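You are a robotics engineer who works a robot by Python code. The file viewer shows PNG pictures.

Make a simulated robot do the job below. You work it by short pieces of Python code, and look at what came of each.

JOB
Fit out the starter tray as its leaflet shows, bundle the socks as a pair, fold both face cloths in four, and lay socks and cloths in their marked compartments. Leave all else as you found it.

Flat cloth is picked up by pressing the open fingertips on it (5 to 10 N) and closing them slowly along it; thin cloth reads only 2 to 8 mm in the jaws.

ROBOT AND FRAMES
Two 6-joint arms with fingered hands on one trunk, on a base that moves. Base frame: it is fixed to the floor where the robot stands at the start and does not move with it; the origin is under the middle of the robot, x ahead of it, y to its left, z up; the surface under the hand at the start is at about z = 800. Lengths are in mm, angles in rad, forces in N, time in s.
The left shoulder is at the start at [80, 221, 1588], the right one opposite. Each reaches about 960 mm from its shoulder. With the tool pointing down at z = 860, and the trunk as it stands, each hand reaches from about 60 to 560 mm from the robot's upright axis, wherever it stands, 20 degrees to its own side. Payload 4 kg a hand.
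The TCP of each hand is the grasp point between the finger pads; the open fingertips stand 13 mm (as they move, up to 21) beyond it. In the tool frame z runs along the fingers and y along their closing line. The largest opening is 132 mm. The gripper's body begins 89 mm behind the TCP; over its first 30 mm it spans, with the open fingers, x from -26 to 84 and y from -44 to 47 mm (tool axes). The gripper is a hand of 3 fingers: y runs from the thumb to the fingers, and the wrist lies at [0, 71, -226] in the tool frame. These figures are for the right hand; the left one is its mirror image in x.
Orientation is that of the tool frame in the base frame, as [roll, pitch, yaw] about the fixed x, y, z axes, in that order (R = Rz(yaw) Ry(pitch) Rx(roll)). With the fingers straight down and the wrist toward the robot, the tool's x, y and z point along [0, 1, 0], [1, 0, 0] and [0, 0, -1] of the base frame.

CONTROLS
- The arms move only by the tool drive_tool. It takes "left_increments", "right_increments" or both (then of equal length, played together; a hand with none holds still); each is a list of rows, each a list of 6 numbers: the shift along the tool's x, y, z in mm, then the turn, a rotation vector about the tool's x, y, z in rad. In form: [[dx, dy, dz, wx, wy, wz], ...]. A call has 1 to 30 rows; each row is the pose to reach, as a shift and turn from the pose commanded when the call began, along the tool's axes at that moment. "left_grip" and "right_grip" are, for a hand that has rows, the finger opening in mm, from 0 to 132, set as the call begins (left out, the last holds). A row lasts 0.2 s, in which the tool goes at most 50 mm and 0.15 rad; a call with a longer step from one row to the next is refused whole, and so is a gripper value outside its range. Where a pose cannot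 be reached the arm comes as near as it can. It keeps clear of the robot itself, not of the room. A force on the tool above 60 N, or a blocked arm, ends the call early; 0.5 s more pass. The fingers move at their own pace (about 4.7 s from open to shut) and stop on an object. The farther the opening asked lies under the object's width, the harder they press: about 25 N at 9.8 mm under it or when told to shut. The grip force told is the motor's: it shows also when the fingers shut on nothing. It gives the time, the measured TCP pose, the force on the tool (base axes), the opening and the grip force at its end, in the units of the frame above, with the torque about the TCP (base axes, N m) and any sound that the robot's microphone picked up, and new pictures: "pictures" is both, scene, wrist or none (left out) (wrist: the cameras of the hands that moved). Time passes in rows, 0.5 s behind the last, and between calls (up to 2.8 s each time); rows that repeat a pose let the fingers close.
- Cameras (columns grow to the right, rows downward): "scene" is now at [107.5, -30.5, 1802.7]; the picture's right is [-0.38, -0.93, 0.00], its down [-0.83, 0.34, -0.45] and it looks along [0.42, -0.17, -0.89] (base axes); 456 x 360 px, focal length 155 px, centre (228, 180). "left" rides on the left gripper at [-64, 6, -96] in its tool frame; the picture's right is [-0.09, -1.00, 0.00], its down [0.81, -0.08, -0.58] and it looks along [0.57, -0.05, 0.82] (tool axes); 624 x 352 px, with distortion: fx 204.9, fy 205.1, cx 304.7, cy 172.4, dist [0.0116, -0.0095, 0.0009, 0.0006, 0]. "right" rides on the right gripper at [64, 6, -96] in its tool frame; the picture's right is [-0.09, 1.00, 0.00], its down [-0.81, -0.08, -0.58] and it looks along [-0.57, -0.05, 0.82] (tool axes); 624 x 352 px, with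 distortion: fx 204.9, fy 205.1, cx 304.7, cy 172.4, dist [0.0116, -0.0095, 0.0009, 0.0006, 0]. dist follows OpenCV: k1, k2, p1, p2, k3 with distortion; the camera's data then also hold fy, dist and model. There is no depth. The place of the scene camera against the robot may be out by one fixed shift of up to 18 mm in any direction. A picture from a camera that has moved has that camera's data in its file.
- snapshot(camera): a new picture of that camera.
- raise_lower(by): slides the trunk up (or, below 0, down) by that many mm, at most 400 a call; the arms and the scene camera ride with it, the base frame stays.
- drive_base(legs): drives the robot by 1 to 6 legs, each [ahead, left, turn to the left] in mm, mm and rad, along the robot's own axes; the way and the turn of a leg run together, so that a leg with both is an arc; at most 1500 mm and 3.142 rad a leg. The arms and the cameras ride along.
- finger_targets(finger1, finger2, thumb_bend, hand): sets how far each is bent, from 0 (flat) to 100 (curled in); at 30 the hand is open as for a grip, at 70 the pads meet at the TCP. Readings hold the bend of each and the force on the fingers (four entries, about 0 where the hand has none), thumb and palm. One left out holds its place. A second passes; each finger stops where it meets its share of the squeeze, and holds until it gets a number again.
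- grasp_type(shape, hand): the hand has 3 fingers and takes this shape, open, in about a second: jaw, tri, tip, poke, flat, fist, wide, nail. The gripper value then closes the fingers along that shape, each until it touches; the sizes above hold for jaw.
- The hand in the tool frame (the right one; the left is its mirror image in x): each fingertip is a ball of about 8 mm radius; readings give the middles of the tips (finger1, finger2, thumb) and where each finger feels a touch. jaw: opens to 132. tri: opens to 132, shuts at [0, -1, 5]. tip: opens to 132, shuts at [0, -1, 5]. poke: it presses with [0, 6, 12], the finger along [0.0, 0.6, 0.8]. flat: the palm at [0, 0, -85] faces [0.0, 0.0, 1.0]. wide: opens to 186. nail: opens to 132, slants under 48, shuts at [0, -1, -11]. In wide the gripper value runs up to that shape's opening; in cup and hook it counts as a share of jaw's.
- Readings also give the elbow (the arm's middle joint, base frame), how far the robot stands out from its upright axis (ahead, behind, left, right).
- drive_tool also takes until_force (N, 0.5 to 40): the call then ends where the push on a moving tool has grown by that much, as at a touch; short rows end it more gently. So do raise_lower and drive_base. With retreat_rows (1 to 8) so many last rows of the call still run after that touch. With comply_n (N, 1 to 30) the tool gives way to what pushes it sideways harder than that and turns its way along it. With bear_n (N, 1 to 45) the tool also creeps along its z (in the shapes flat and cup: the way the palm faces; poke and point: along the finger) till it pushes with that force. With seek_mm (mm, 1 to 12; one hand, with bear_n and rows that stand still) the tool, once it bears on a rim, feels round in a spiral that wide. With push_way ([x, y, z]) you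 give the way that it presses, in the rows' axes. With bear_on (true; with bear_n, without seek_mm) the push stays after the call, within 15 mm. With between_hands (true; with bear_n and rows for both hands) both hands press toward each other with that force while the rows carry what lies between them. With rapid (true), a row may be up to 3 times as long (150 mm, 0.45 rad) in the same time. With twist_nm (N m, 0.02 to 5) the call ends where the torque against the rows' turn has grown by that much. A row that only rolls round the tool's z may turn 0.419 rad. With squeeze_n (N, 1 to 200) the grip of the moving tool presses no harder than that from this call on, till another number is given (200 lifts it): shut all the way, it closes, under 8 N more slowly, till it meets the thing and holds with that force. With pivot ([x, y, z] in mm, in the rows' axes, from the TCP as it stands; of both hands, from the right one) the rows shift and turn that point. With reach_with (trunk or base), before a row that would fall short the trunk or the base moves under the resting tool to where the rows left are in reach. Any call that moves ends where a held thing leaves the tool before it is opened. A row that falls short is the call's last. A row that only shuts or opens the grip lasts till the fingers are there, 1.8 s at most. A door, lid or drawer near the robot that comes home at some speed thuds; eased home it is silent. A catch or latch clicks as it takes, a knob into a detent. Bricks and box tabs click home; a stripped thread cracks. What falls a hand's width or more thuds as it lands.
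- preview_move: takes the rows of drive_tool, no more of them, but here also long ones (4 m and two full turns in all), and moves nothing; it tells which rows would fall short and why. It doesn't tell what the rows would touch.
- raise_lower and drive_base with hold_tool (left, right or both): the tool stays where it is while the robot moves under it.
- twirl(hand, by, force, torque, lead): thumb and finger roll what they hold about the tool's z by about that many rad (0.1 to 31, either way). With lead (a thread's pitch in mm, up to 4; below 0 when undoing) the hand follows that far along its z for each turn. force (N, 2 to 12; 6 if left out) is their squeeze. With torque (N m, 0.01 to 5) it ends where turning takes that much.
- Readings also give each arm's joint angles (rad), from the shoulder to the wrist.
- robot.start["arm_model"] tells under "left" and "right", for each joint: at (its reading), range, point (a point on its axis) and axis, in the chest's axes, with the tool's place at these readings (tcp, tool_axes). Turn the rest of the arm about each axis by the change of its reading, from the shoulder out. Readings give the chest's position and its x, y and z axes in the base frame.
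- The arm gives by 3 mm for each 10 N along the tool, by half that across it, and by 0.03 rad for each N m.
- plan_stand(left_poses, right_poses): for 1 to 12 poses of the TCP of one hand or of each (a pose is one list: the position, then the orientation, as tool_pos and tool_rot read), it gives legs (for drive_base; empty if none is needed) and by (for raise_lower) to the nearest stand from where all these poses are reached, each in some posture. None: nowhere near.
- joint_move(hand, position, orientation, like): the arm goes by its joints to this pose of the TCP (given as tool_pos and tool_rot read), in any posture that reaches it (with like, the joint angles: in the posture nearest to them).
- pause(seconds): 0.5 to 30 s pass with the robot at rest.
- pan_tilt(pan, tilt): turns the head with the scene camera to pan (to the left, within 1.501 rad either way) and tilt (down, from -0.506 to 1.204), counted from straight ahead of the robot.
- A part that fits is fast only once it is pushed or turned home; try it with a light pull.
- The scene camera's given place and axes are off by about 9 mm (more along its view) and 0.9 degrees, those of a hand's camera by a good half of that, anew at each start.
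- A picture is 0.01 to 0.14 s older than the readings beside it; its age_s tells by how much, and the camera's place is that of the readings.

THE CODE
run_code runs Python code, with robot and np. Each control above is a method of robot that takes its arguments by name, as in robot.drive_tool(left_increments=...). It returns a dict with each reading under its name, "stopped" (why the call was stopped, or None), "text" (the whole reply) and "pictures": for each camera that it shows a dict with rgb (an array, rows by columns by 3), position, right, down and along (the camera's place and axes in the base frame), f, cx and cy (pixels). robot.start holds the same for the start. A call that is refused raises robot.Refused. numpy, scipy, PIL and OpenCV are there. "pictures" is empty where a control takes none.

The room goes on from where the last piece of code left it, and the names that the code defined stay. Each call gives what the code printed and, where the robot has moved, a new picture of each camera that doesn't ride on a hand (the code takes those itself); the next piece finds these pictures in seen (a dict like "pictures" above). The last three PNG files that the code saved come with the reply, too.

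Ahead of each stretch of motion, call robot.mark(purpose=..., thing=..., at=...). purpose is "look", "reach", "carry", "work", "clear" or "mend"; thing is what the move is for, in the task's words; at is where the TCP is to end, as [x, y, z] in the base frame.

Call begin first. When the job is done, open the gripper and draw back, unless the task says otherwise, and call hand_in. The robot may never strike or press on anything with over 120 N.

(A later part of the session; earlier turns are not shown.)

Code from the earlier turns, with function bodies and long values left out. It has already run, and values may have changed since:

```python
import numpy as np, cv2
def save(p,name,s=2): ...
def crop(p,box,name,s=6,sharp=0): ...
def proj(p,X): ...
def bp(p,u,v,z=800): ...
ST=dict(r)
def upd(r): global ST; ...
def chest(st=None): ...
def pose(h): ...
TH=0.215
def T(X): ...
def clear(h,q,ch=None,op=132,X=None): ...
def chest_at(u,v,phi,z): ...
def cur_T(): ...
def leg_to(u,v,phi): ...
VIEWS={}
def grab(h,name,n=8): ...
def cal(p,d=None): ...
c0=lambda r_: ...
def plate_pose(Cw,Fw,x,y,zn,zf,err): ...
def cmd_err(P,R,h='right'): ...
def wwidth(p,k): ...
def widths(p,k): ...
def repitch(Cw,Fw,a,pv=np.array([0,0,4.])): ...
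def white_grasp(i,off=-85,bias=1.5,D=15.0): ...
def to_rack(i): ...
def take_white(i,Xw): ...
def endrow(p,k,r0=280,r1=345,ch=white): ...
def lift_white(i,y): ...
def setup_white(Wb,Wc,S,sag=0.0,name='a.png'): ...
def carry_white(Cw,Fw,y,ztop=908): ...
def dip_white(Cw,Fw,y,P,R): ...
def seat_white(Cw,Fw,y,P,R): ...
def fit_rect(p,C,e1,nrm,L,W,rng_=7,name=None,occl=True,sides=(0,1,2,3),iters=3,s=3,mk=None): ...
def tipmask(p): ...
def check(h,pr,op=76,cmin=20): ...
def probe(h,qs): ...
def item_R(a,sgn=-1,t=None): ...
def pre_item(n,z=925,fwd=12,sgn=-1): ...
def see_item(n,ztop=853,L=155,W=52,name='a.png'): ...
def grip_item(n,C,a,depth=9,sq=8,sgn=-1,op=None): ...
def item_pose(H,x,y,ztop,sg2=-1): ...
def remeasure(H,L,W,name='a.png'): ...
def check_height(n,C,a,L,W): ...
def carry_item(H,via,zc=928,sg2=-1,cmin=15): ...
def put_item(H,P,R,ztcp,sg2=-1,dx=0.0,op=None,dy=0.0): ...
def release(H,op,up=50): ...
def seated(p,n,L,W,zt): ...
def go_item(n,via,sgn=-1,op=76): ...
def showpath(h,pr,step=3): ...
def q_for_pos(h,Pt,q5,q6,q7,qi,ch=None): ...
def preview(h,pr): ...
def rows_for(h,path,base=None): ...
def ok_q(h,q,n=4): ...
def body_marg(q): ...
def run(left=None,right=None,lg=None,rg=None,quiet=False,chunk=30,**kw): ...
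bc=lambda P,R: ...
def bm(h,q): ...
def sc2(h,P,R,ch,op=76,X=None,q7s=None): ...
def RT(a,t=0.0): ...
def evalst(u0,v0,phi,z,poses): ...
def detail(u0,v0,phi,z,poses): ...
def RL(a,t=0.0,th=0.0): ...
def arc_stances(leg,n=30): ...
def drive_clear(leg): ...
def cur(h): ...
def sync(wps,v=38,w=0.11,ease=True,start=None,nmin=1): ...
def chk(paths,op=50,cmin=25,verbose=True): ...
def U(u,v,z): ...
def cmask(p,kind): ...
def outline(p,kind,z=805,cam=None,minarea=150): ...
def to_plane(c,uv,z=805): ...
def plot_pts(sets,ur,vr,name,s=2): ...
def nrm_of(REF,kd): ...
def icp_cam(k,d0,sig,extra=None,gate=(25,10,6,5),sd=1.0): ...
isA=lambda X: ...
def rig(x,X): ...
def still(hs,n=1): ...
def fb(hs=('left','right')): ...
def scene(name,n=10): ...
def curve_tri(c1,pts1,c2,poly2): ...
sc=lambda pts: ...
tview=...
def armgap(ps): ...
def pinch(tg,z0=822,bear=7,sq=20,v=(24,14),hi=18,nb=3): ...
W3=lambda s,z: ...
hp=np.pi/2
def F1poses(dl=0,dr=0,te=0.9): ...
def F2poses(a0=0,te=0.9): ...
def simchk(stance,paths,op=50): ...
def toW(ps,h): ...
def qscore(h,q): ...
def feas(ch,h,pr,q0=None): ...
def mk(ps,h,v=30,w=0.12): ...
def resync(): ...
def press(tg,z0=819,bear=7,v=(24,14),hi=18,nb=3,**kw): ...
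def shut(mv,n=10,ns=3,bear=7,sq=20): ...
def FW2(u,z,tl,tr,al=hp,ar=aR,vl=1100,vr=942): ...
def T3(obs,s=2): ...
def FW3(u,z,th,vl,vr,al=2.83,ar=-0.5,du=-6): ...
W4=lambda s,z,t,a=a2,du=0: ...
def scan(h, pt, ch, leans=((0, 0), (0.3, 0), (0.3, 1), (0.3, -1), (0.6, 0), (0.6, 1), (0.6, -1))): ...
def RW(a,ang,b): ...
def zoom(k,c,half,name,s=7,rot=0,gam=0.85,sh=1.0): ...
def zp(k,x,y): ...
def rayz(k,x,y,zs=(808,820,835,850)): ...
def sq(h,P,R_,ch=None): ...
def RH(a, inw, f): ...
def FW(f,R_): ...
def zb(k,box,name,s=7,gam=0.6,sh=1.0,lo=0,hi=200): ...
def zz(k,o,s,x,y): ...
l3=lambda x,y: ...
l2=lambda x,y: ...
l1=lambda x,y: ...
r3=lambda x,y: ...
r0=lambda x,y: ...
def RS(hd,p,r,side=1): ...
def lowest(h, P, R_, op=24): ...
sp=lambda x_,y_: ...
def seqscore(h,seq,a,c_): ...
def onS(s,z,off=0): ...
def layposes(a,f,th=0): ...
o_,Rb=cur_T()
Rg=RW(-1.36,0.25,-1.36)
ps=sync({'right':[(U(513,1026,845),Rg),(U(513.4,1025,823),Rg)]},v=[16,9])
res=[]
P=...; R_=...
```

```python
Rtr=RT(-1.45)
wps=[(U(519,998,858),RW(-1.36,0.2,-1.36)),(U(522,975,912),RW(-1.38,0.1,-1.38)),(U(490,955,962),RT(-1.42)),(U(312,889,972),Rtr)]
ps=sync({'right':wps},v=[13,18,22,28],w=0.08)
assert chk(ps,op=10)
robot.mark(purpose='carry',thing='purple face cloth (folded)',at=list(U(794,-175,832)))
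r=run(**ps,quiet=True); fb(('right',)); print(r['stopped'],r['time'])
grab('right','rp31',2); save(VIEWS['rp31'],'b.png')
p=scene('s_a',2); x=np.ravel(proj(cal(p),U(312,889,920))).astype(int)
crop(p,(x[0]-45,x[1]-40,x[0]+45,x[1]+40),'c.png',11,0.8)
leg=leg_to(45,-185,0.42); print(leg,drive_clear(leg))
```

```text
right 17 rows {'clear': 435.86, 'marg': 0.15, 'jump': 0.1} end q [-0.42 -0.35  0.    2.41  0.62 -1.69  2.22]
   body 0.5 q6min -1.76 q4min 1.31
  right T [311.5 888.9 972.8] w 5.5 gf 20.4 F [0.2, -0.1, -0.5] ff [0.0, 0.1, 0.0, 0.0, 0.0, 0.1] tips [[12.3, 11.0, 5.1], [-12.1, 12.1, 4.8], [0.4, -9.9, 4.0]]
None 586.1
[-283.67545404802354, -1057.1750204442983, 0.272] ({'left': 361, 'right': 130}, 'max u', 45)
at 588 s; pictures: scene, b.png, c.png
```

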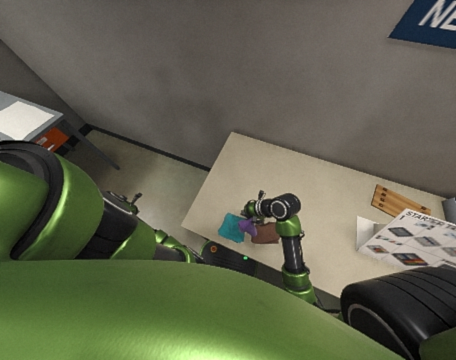

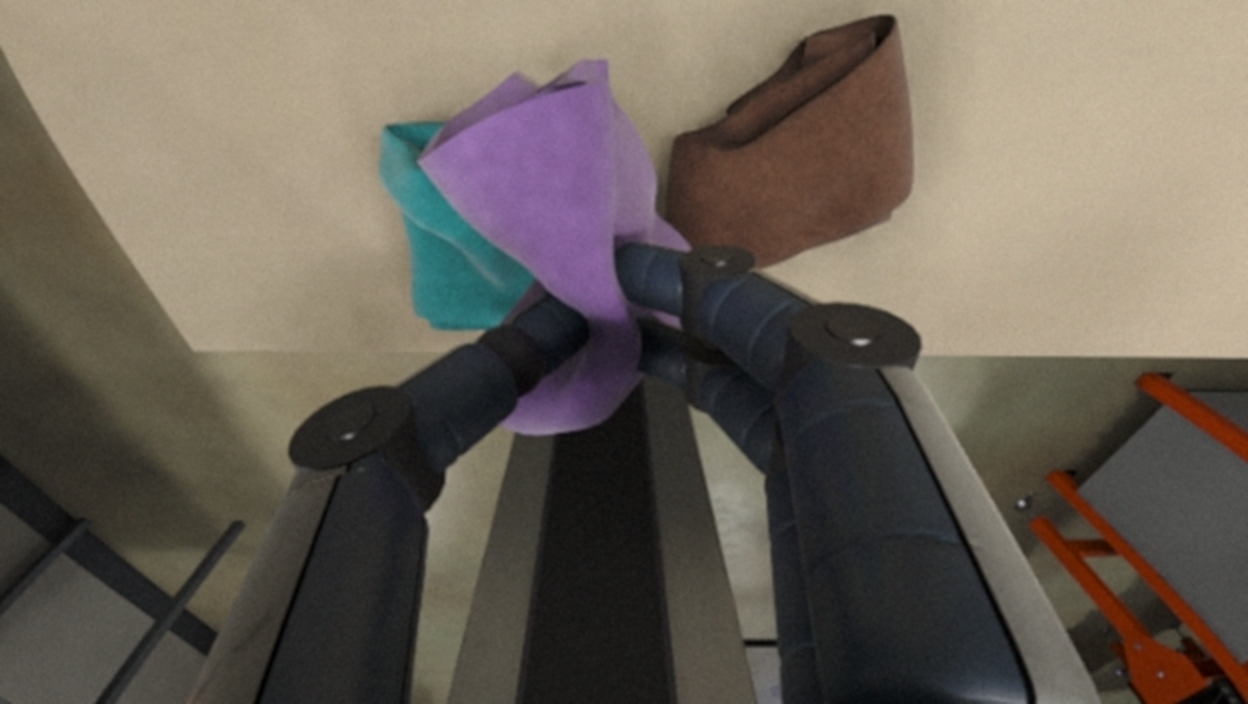

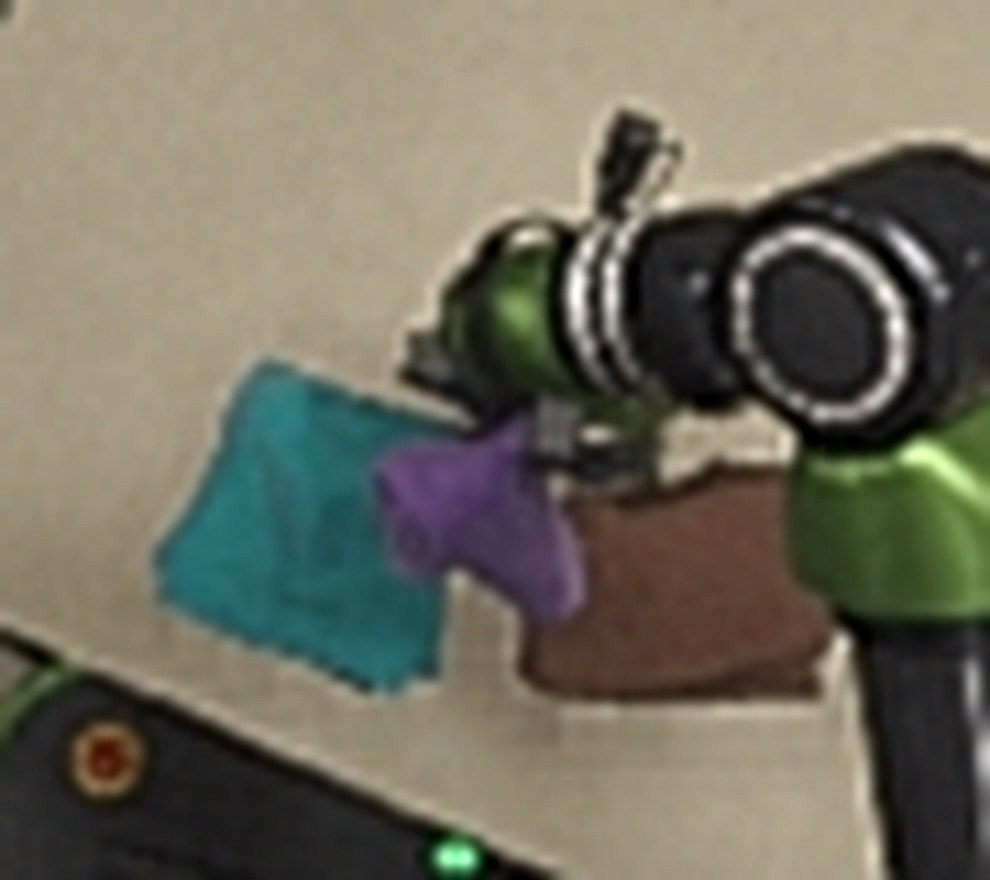

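```python
print([tuple(np.round(s_,2)) for s_ in arc_stances(leg,6)])
r=upd(robot.drive_base(legs=[leg])); CMD={'left':None,'right':None}; print(r['stopped'],r['time'])
o_,Rb=cur_T(); print(T(o_).round(1),ST['robot x, y, heading'][2]-TH); fb(('right',))
grab('right','rp32',2); save(VIEWS['rp32'],'b.png')
p=scene('s_t',8)
tview(['s_t'],(480,930),(-540,-60),'c.png',s=2.2,z=850)
```

```text
[(np.float64(21.17), np.float64(905.94), np.float64(0.15)), (np.float64(2.16), np.float64(687.88), np.float64(0.2)), (np.float64(-4.97), np.float64(469.11), np.float64(0.26)), (np.float64(-0.19), np.float64(250.27), np.float64(0.31)), (np.float64(16.49), np.float64(32.02), np.float64(0.37)), (np.float64(45.0), np.float64(-185.0), np.float64(0.42))]
None 593.3
[  29.7 -164.8    0. ] 0.403
  right T [ 314.3 -102.9  973. ] w 5.5 gf 20.6 F [0.2, -0.1, 0.3] ff [0.0, 0.1, 0.0, 0.1, 0.0, 0.0] tips [[12.3, 11.0, 5.1], [-12.1, 12.1, 4.8], [0.4, -9.9, 4.0]]
at 594 s; pictures: scene, b.png, c.png
```

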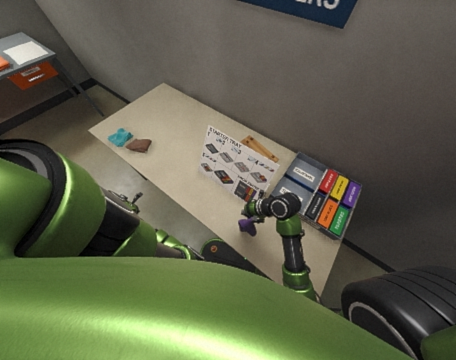

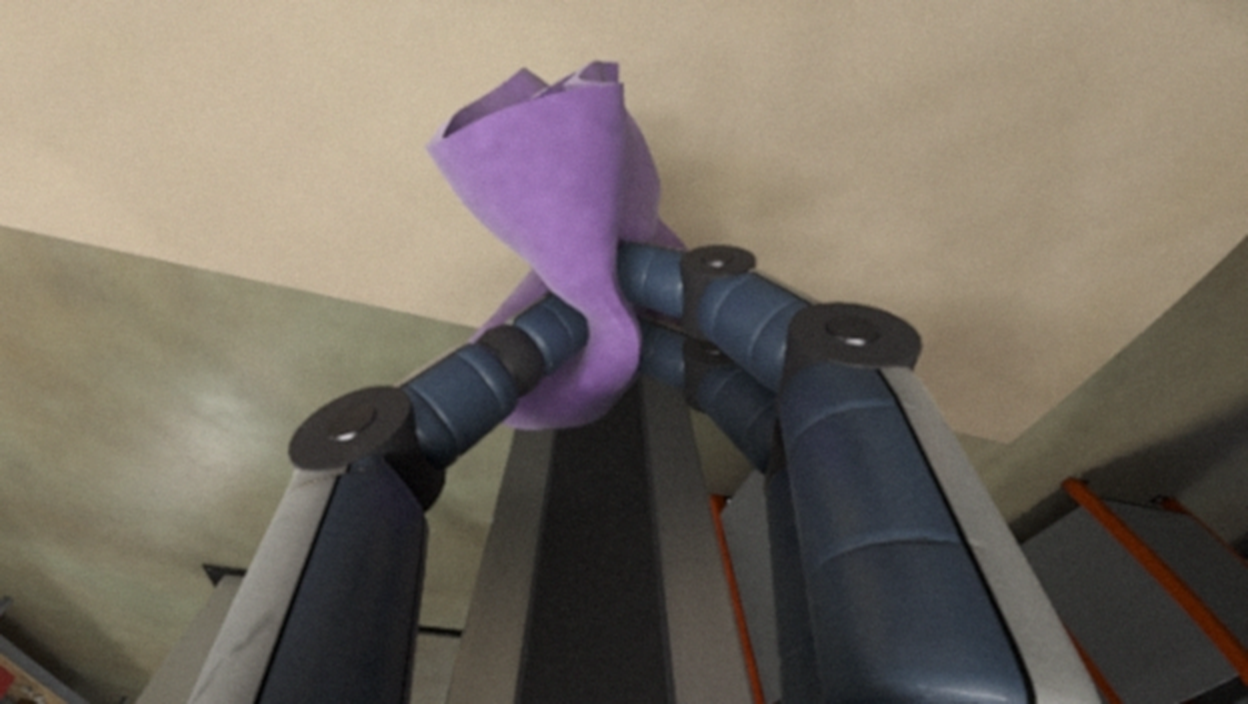

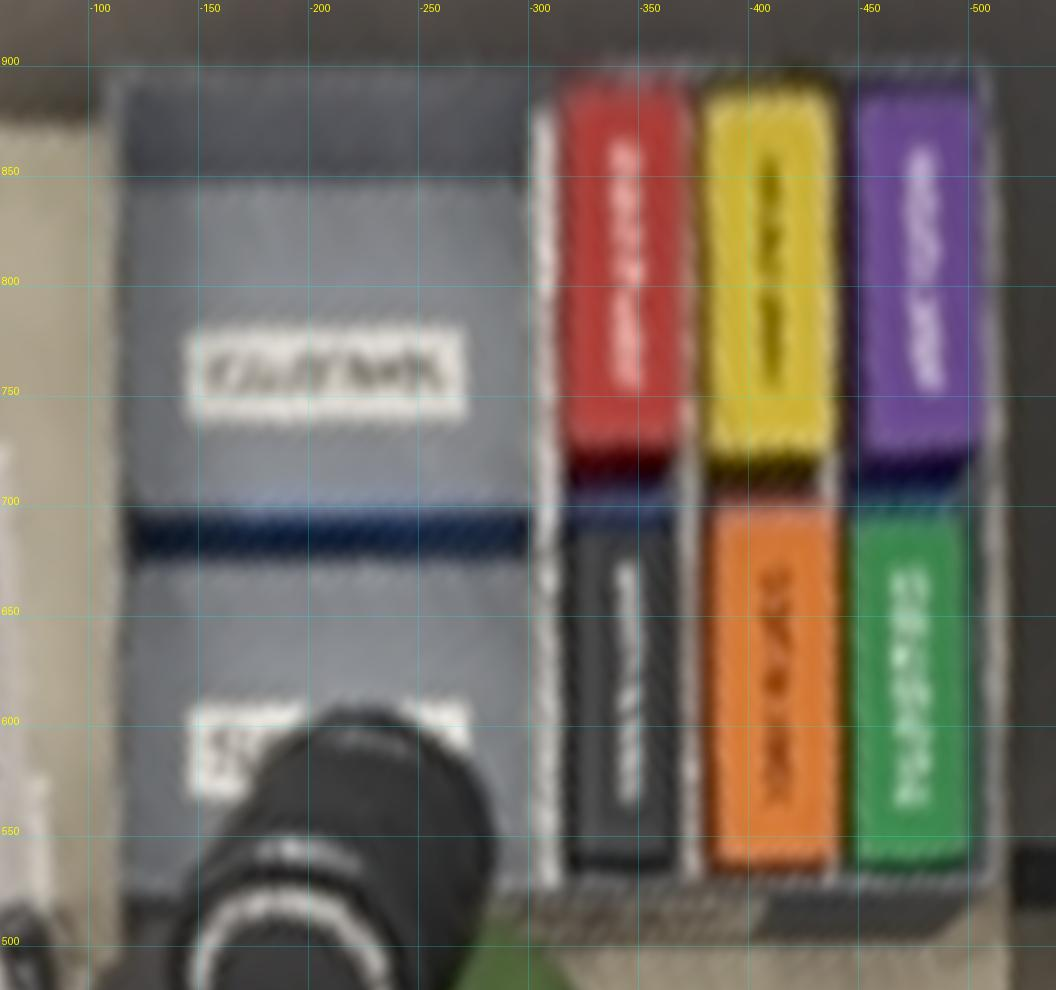

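```python
Rl=FW(0.06,RT(-hp))
for P in [(792,-395,990),(792,-365,952),(792,-300,925),(792,-240,880),(792,-200,850),(792,-172,830)]: print(P,sq('right',P,Rl))
wps=[(U(400,-250,990),RT(-1.45)),(U(600,-365,995),FW(0.03,RT(-1.52))),(U(792,-392,988),Rl)]
ps=sync({'right':wps},v=32,w=0.08)
assert chk(ps,op=10)
robot.mark(purpose='carry',thing='purple face cloth (folded)',at=list(U(792,-172,830)))
r=run(**ps,quiet=True); fb(('right',)); print(r['stopped'],r['time'])
grab('right','rp33',2); save(VIEWS['rp33'],'b.png')
p=scene('s_t',3); x=np.ravel(proj(cal(p),U(792,-340,900))).astype(int)
crop(p,(x[0]-45,x[1]-40,x[0]+45,x[1]+40),'c.png',11,0.8)
```

```text
(792, -395, 990) (np.float64(1.3), [0.62, 0.68, 0.0, 1.13, 0.73, -1.85, 1.53])
(792, -365, 952) (np.float64(2.1), [0.57, 0.65, 0.0, 1.08, 0.71, -1.76, 1.51])
(792, -300, 925) (np.float64(2.4), [0.46, 0.62, 0.0, 1.05, 0.7, -1.64, 1.55])
(792, -240, 880) (np.float64(2.0), [0.36, 0.63, 0.0, 0.9, 0.7, -1.47, 1.54])
(792, -200, 850) (np.float64(1.5), [0.29, 0.68, 0.0, 0.73, 0.71, -1.33, 1.51])
(792, -172, 830) (np.float64(1.0), [0.24, 0.74, 0.0, 0.56, 0.73, -1.22, 1.47])
right row 5 unreachable [ 446. -160.  990.]
right hand would fall short: row 7, 8, 9, 10, 11, 12, 13, 14, 15, 16, 17, 18, 19, 20 (row 7: joint 5 at its end (1 is at the shoulder); short by 31.0 mm and 0.0 rad; another posture of the arm reaches the last pose; with reach_with the robot looks for a place from which the rows are in reach)
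right fingertips at the last pose, as now bent (base frame): [[872.0, -222.0, 983.0], [849.0, -228.0, 982.0], [856.0, -204.0, 984.0]]
Traceback (most recent call last):
  File "code262", line 6, in <module>
    assert chk(ps,op=10)
           ~~~^^^^^^^^^^
AssertionError
at 594 s; pictures: scene
```

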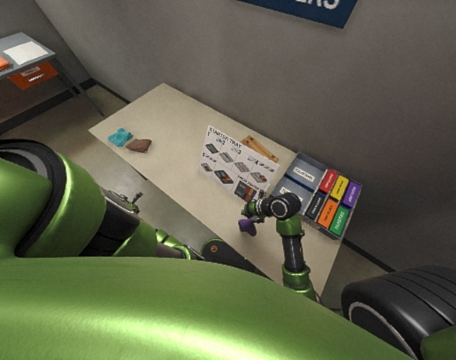

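```python
for P in [(400,-210,980),(500,-290,985),(600,-345,988),(700,-380,988)]:
    print(P,[[ float((sq('right',P,FW(f,RT(a))) or (-9,))[0]) for f in(0,0.2,0.4)] for a in(-1.5,-1.8)])
wps=[(U(420,-225,982),FW(0.25,RT(-1.65))),(U(600,-345,990),FW(0.3,RT(-1.75))),(U(792,-392,988),Rl)]
ps=sync({'right':wps},v=32,w=0.08)
assert chk(ps,op=10)
robot.mark(purpose='carry',thing='purple face cloth (folded)',at=list(U(792,-172,830)))
r=run(**ps,quiet=True); fb(('right',)); print(r['stopped'],r['time'])
grab('right','rp33',2); save(VIEWS['rp33'],'b.png')
p=scene('s_t',3); x=np.ravel(proj(cal(p),U(792,-340,900))).astype(int)
crop(p,(x[0]-45,x[1]-40,x[0]+45,x[1]+40),'c.png',11,0.8)
```

```text
(400, -210, 980) [[1.2, 0.5, 0.2], [0.9, 0.3, 0.1]]
(500, -290, 985) [[-0.7, 0.6, 0.7], [0.8, 1.6, -0.2]]
(600, -345, 988) [[-1.0, 0.0, 1.3], [0.4, 1.6, 3.0]]
(700, -380, 988) [[-0.4, 0.5, 1.5], [1.0, 1.9, 3.1]]
right 21 rows {'clear': 131.49, 'marg': 0.04, 'jump': 0.2} end q [ 0.61  0.68  0.    1.13  0.73 -1.85  1.53]
   body -0.05 q6min -1.88 q4min 1.13
right hand would fall short: row 8, 9, 10, 11, 12, 13, 14, 15, 16, 17, 18, 19, 20, 21 (row 8: the arm would meet the robot's body; short by 7.0 mm and 0.0 rad; another posture of the arm reaches the last pose; with reach_with the robot looks for a place from which the rows are in reach)
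right fingertips at the last pose, as now bent (base frame): [[872.0, -222.0, 983.0], [849.0, -228.0, 982.0], [856.0, -204.0, 984.0]]
Traceback (most recent call last):
  File "code263", line 6, in <module>
    assert chk(ps,op=10)
           ~~~^^^^^^^^^^
AssertionError
at 594 s; pictures: scene
```

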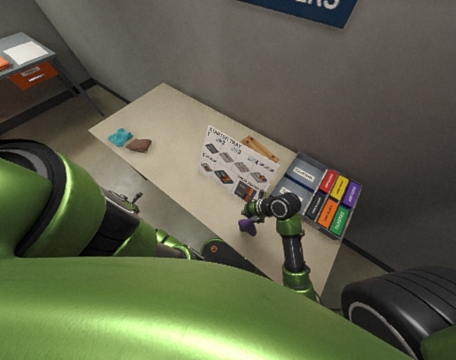

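```python
wps=[(U(415,-205,978),FW(0.02,RT(-1.65))),(U(520,-280,985),FW(0.12,RT(-1.8))),(U(650,-355,988),FW(0.18,RT(-1.8))),(U(792,-392,988),Rl)]
ps=sync({'right':wps},v=32,w=0.08)
assert chk(ps,op=10)
robot.mark(purpose='carry',thing='purple face cloth (folded)',at=list(U(792,-172,830)))
r=run(**ps,quiet=True); fb(('right',)); print(r['stopped'],r['time'])
grab('right','rp33',2); save(VIEWS['rp33'],'b.png')
p=scene('s_t',3); x=np.ravel(proj(cal(p),U(792,-340,900))).astype(int)
crop(p,(x[0]-45,x[1]-40,x[0]+45,x[1]+40),'c.png',11,0.8)
```

```text
right 21 rows {'clear': 116.87, 'marg': 0.12, 'jump': 0.19} end q [ 0.61  0.68  0.    1.13  0.73 -1.85  1.53]
   body 0.13 q6min -1.87 q4min 1.13
  right T [ 792.8 -393.7  987.5] w 5.5 gf 20.0 F [-0.3, -0.1, -0.4] ff [0.0, 0.0, 0.1, 0.0, 0.0, 0.0] tips [[12.3, 11.0, 5.1], [-12.1, 12.1, 4.8], [-0.3, -9.0, 3.8]]
None 598.6
at 599 s; pictures: scene, b.png, c.png
```

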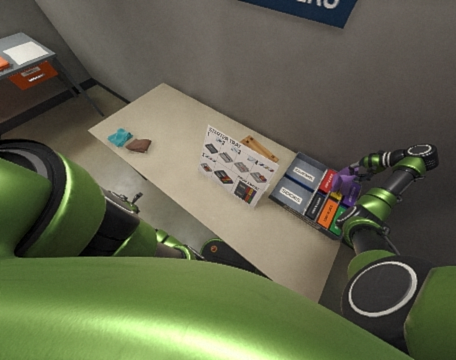

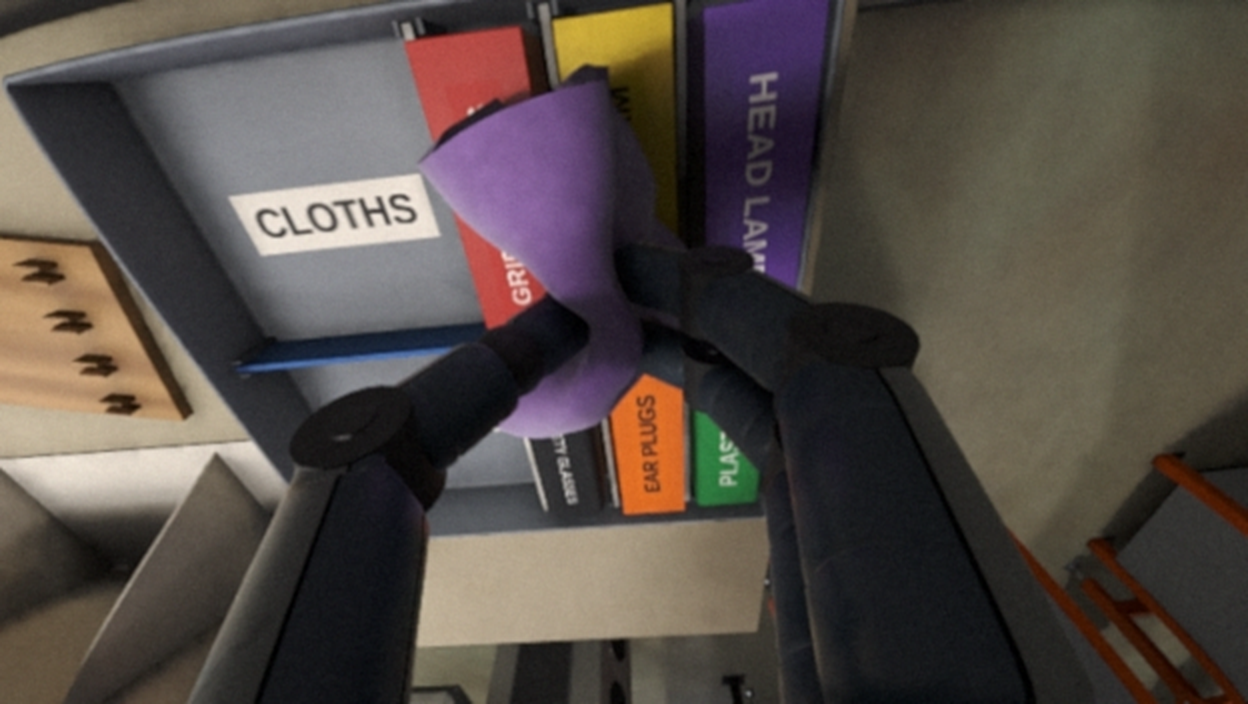

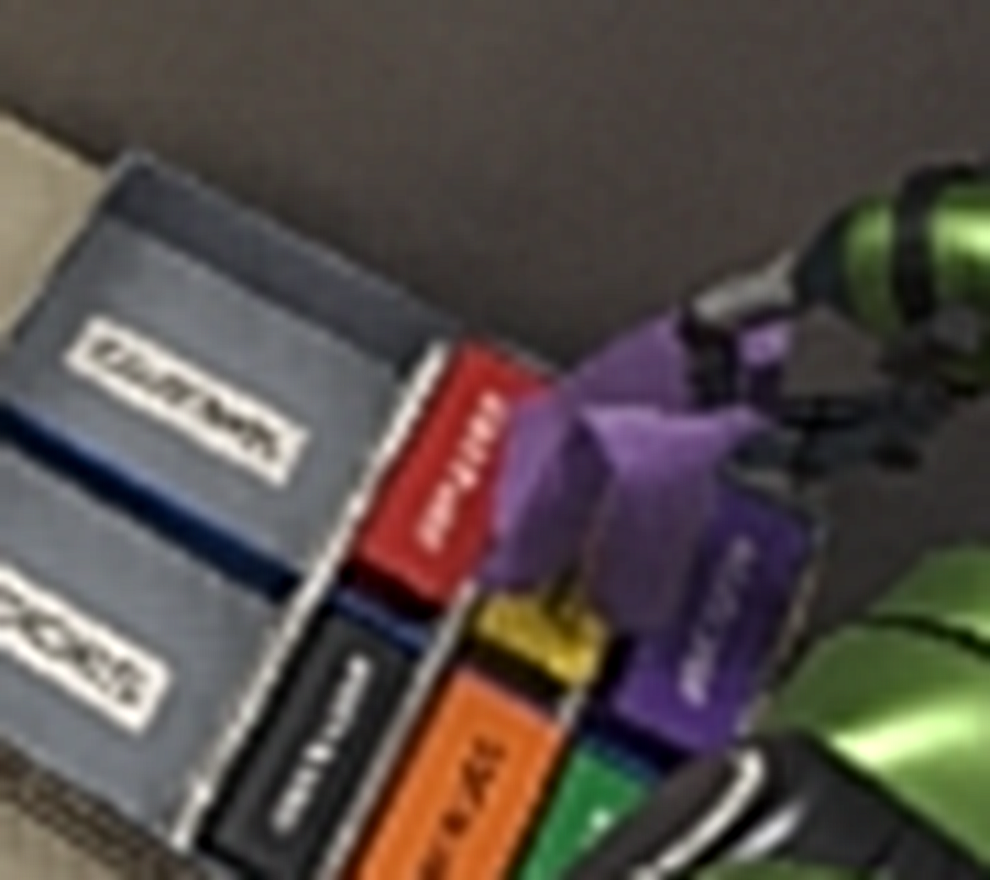

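```python
R2=FW(0.1,RT(-1.62))
wps=[(U(792,-450,982),R2),(U(792,-460,968),R2),(U(792,-420,950),R2),(U(792,-370,924),Rl),(U(792,-320,900),Rl),(U(792,-262,878),Rl)]
ps=sync({'right':wps},v=[22,14,16,18,20,20],w=0.08)
assert chk(ps,op=10)
r=run(**ps,quiet=True); fb(('right',)); print(r['stopped'],r['time'])
grab('right','rp34',2); save(VIEWS['rp34'],'b.png')
p=scene('s_t',3); x=np.ravel(proj(cal(p),U(792,-280,860))).astype(int)
crop(p,(x[0]-40,x[1]-35,x[0]+40,x[1]+35),'c.png',12,0.8)
```

```text
right 17 rows {'clear': 195.34, 'marg': 0.16, 'jump': 0.04} end q [ 0.39  0.63  0.    0.91  0.7  -1.49  1.52]
   body 1.01 q6min -1.85 q4min 0.91
  right T [ 792.1 -262.1  877.5] w 5.5 gf 20.5 F [0.2, -0.2, -0.4] ff [0.0, 0.1, 0.1, 0.0, 0.0, 0.0] tips [[12.3, 11.0, 5.1], [-12.1, 12.1, 4.8], [-0.3, -9.0, 3.8]]
None 604.0
at 604 s; pictures: scene, b.png, c.png
```

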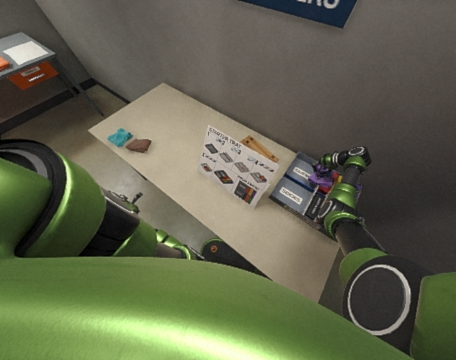

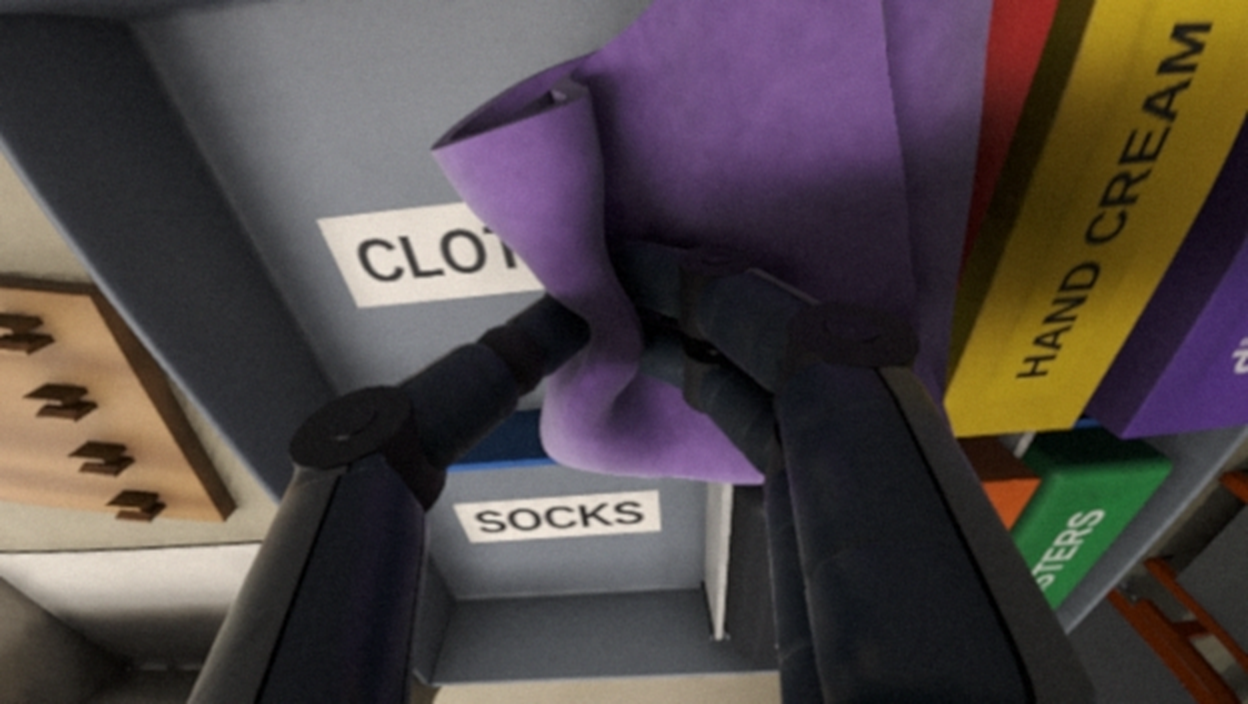

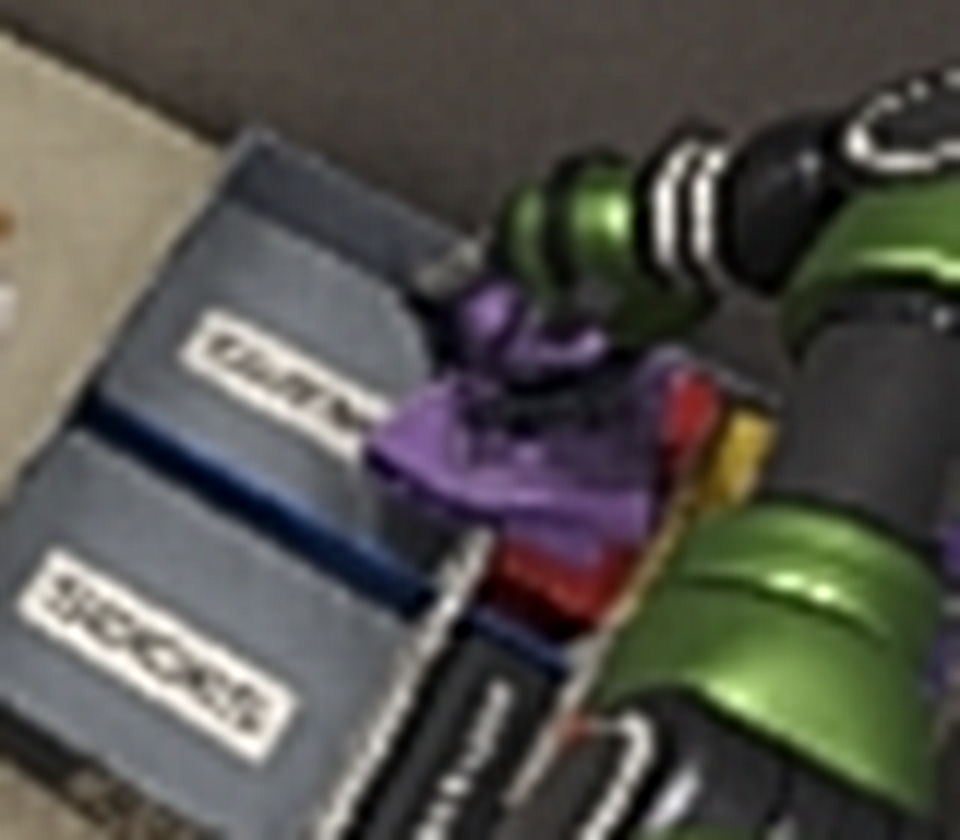

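```python
c=cal(VIEWS['rp34'])
for nm,q,zs in [('near spine',(560,465),(865,875)),('near edge',(760,483),(860,870)),('far spine',(432,150),(870,885)),('far edge',(655,2),(855,868)),('tail',(985,100),(858,865))]:
    print(nm,[np.round(T(bp(c,q[0]/2-.5,q[1]/2-.5,z))[:2]).tolist() for z in zs])
Re=FW(0.06,RW(-hp,0.08,-hp))
wps=[(U(789,-228,852),Rl),(U(788,-198,835),Re),(U(788,-174,831),Re)]
ps=sync({'right':wps},v=[14,12,9],w=0.08)
assert chk(ps,op=10)
r=run(**ps,quiet=True); fb(('right',)); print(r['stopped'],r['time'])
grab('right','rp35',2); save(VIEWS['rp35'],'b.png')
p=scene('s_t',3); x=np.ravel(proj(cal(p),U(792,-230,840))).astype(int)
crop(p,(x[0]-40,x[1]-35,x[0]+40,x[1]+35),'c.png',12,0.8)
```

```text
near spine [[726.0, -238.0], [737.0, -241.0]]
near edge [[702.0, -316.0], [715.0, -312.0]]
far spine [[838.0, -227.0], [839.0, -233.0]]
far edge [[861.0, -281.0], [859.0, -280.0]]
tail [[834.0, -360.0], [835.0, -354.0]]
right 10 rows {'clear': 128.95, 'marg': 0.53, 'jump': 0.05} end q [ 0.21  0.7   0.    0.65  0.64 -1.23  1.56]
   body 1.02 q6min -1.48 q4min 0.65
  right T [ 788.2 -175.   831.7] w 5.5 gf 20.0 F [1.0, -2.9, 2.7] ff [0.1, 0.0, 0.0, 0.1, 0.0, 0.0] tips [[12.3, 11.0, 5.1], [-12.1, 12.1, 4.8], [0.4, -9.2, 2.2]]
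None 606.5
at 607 s; pictures: scene, b.png, c.png
```

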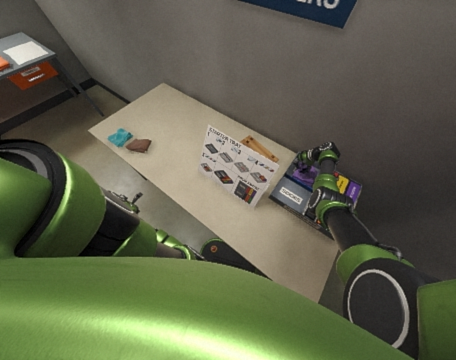

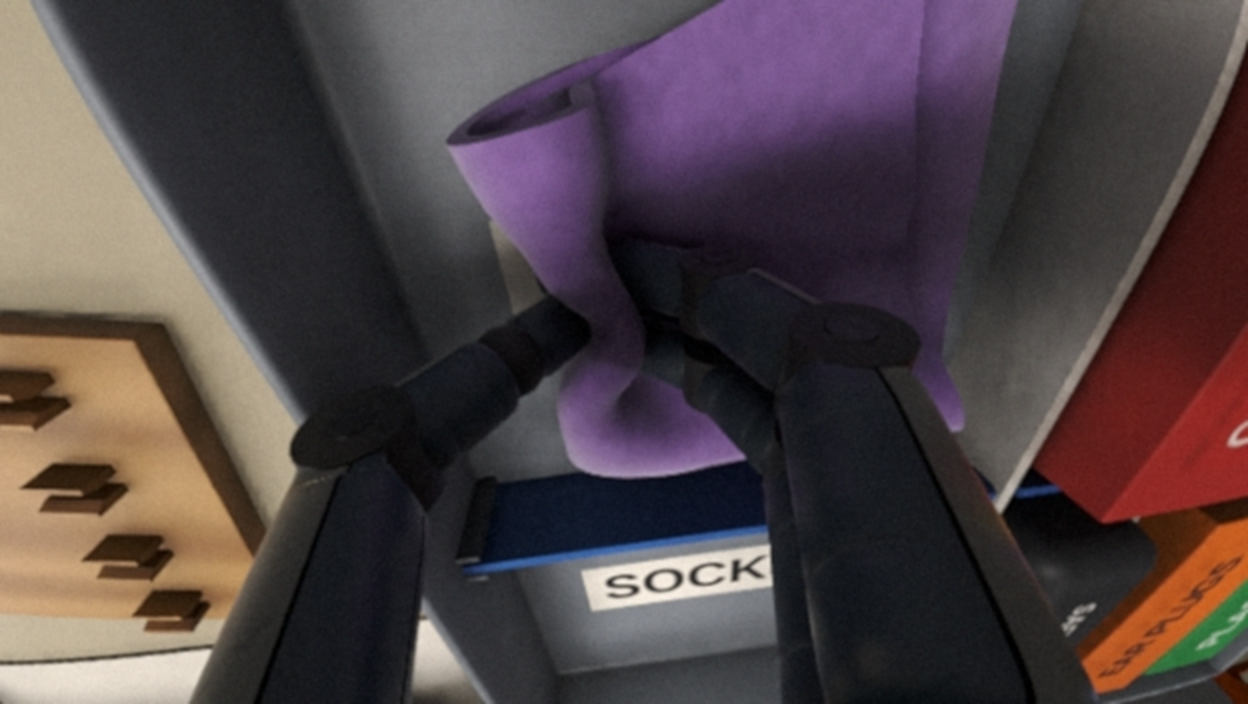

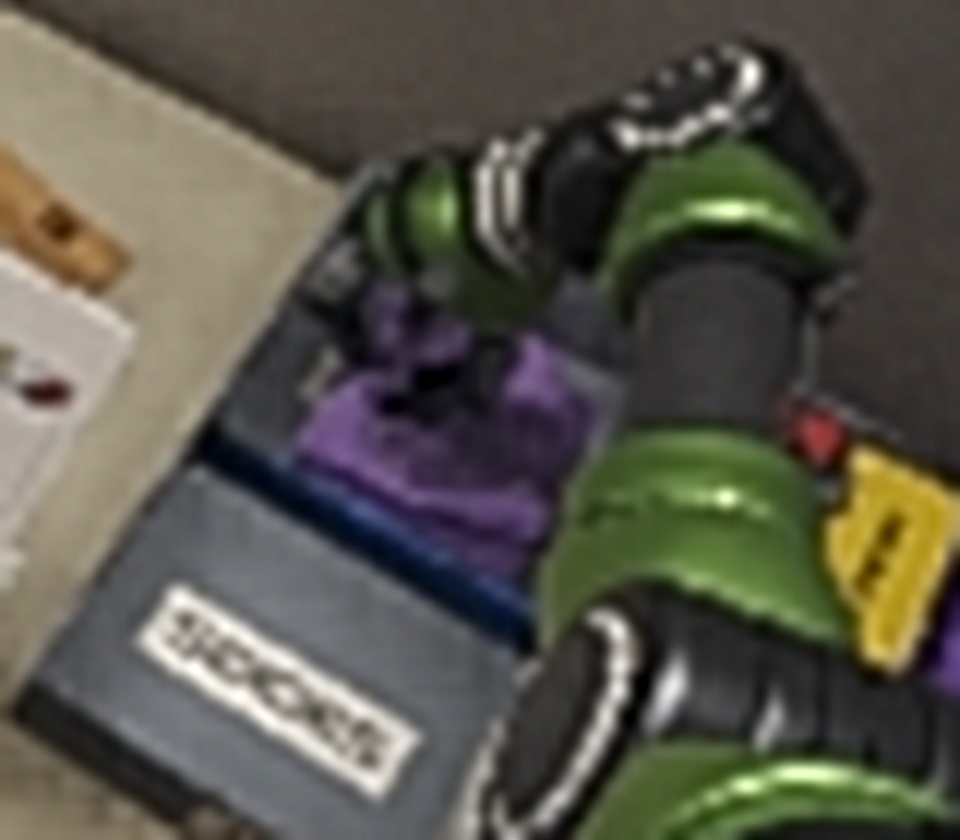

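```python
wps=[(U(788,-173,836),Re),(U(788,-174,850),Re),(U(785,-190,915),FW(0.1,RT(-1.6)))]
ps=sync({'right':wps},v=[1.3,8,22],w=0.08)
assert chk(ps,op=34)
robot.mark(purpose='clear',thing='purple face cloth',at=list(wps[-1][0]))
r=run(**ps,rg=34,quiet=True); fb(('right',)); print(r['stopped'],r['time'])
grab('right','rp36',5); save(VIEWS['rp36'],'b.png')
tview(['rp36'],(690,900),(-320,-100),'c.png',s=4.5,z=822,gamma=0.6)
```

```text
right 10 rows {'clear': 128.44, 'marg': 0.53, 'jump': 0.12} end q [ 0.27  0.57  0.    1.11  0.68 -1.48  1.7 ]
   body 0.99 q6min -1.48 q4min 0.64
  right T [ 785.1 -189.7  914.4] w 33.9 gf 0.1 F [0.2, 0.6, -0.7] ff [0.0, 0.1, 0.0, 0.0, 0.0, 0.0] tips [[12.5, 24.6, 4.5], [-12.2, 24.7, 4.9], [0.1, -25.8, 3.6]]
None 610.5
at 610 s; pictures: scene, b.png, c.png
```

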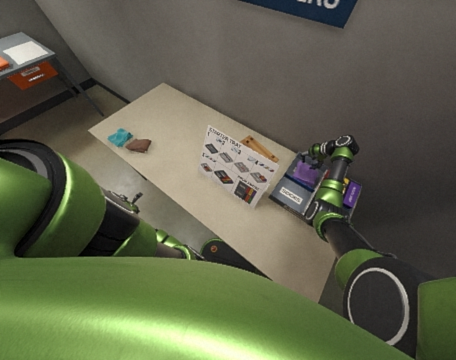

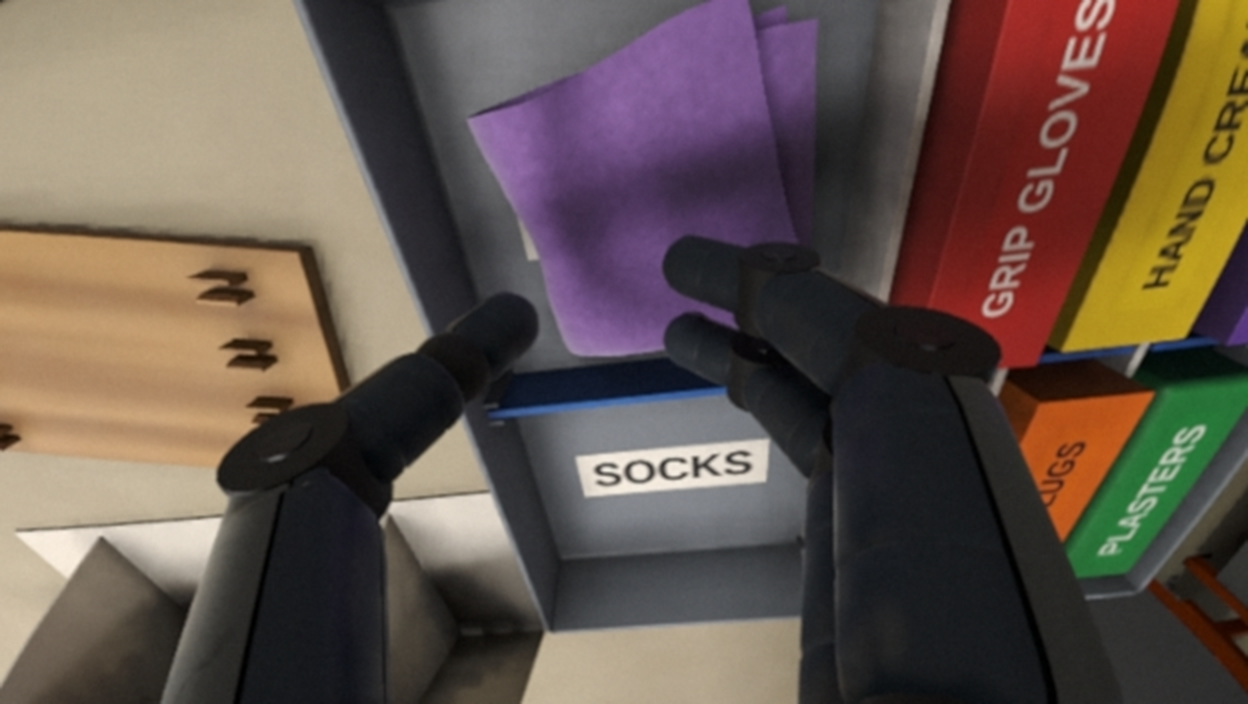

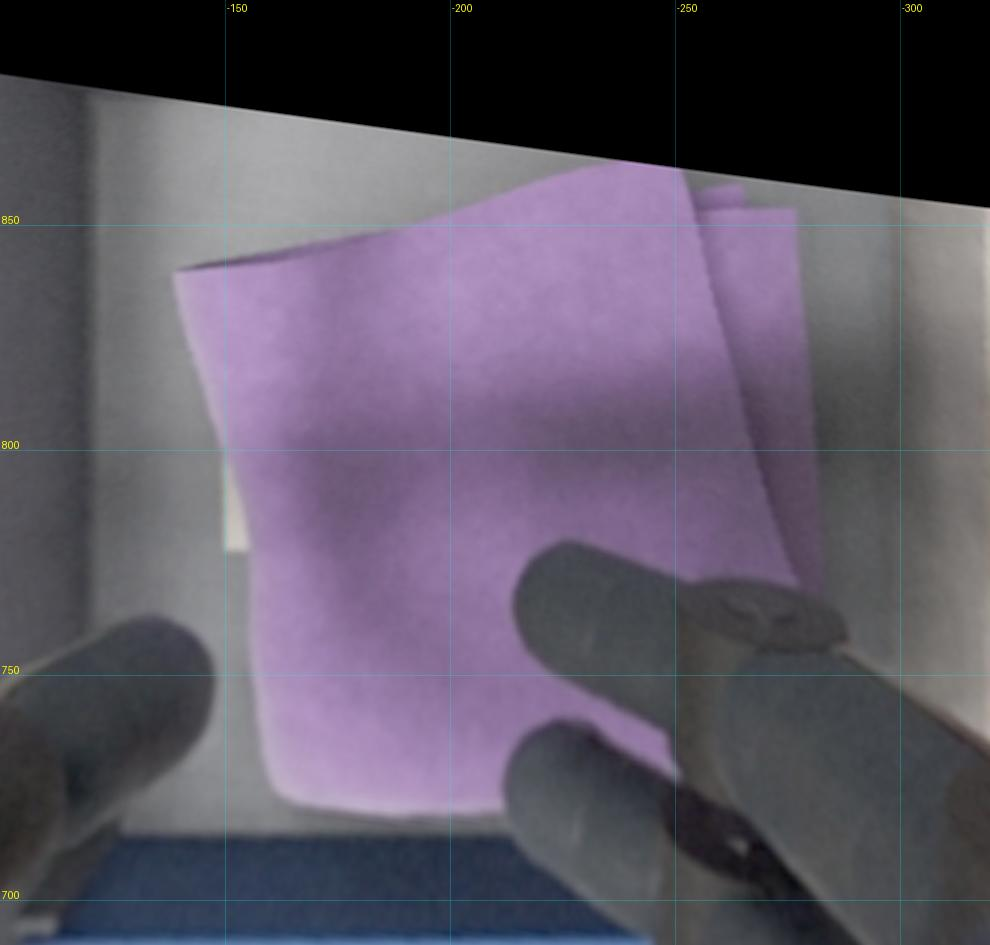

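```python
wps=[(U(680,-235,940),FW(0.1,RT(-1.62))),(U(520,-235,945),FW(0.06,RT(-1.62))),(U(400,-175,935),RT(-1.5)),(U(312,-100,925),RW(-1.35,0.12,-1.35))]
ps=sync({'right':wps},v=34,w=0.08)
assert chk(ps,op=44)
robot.mark(purpose='reach',thing='teal face cloth (folded)',at=list(U(272,1000,822)))
r=run(**ps,rg=44,quiet=True); fb(('right',)); print(r['stopped'],r['time'])
p=scene('s_t',6); tview(['s_t'],(480,930),(-540,-60),'c.png',s=2.0,z=835)
for st_ in [(0,915,0.2),(-20,950,0.2),(-10,940,0.25)]:
    print(st_,evalst(*st_,1433,[('right',(272,1000,822),RW(-hp,0.25,-hp)),('right',(272,1000,880),RW(-hp,0.25,-hp)),('right',(290,930,970),RT(-1.5))]))
leg=leg_to(-12,945,0.22); print(leg,drive_clear(leg),[tuple(np.round(s_,2).tolist()) for s_ in arc_stances(leg,6)])
```

```text
right 17 rows {'clear': 79.5, 'marg': 0.23, 'jump': 0.17} end q [-0.57 -0.36  0.    2.3   0.41 -1.53  2.39]
   body 0.25 q6min -1.78 q4min 1.22
  right T [311.8 -99.7 924.5] w 43.3 gf 0.1 F [0.4, 0.4, 0.0] ff [0.1, 0.0, 0.1, 0.1, 0.0, 0.0] tips [[12.7, 30.1, 5.8], [-11.8, 30.2, 5.9], [-0.2, -30.4, 3.4]]
None 615.2
(0, 915, 0.2) (np.float64(1.5139415087589336), np.float64(460.4106192669219), [(np.float64(3.2), 460), (np.float64(2.9), 462), (np.float64(1.5), 479)])
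(-20, 950, 0.2) (np.float64(1.4406999392324638), np.float64(498.30021234188575), [(np.float64(4.2), 498), (np.float64(3.8), 499), (np.float64(1.4), 515)])
(-10, 940, 0.25) (np.float64(1.1275681975294427), np.float64(478.38991572441626), [(np.float64(3.6), 478), (np.float64(3.3), 479), (np.float64(1.1), 504)])
[300.8237959520357, 1070.840264770777, -0.183] ({'left': 366, 'right': 121}, 'max u', 30) [(29.79, -164.95, 0.4), (5.19, 56.13, 0.37), (-11.31, 277.96, 0.33), (-19.68, 500.25, 0.29), (-19.91, 722.69, 0.26), (-12.0, 945.0, 0.22)]
at 615 s; pictures: scene, c.png
```

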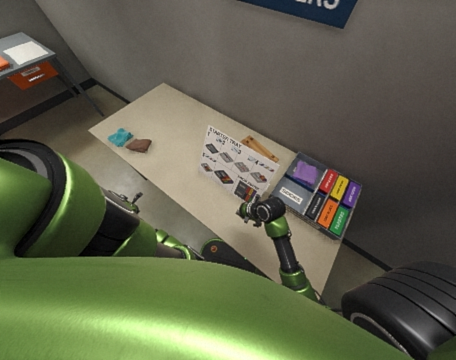

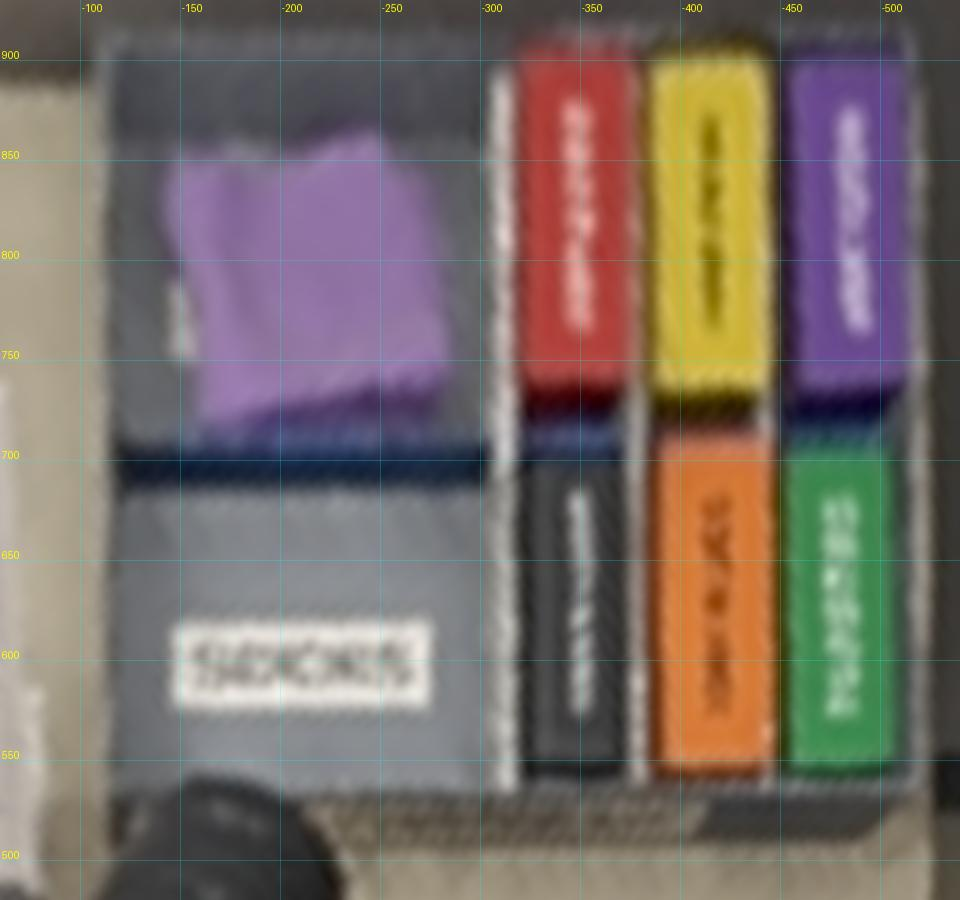

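```python
r=upd(robot.drive_base(legs=[leg])); CMD={'left':None,'right':None}; print(r['stopped'],r['time'])
o_,Rb=cur_T(); print(T(o_).round(1),ST['robot x, y, heading'][2]-TH); fb(('right',))
grab('right','rt1',6); save(VIEWS['rt1'],'b.png')
p=scene('s_a',8)
tview(['s_a','rt1'],(180,400),(850,1070),'c.png',s=3.5,z=820)
```

```text
None 620.7
[ -4.3 937.5   0. ] 0.212
  right T [286.8 947.9 924.2] w 43.3 gf 0.0 F [0.5, 0.2, 0.2] ff [0.1, 0.0, 0.2, 0.1, 0.0, 0.0] tips [[12.7, 30.1, 5.8], [-11.8, 30.2, 5.9], [-0.2, -30.4, 3.4]]
at 621 s; pictures: scene, b.png, c.png
```

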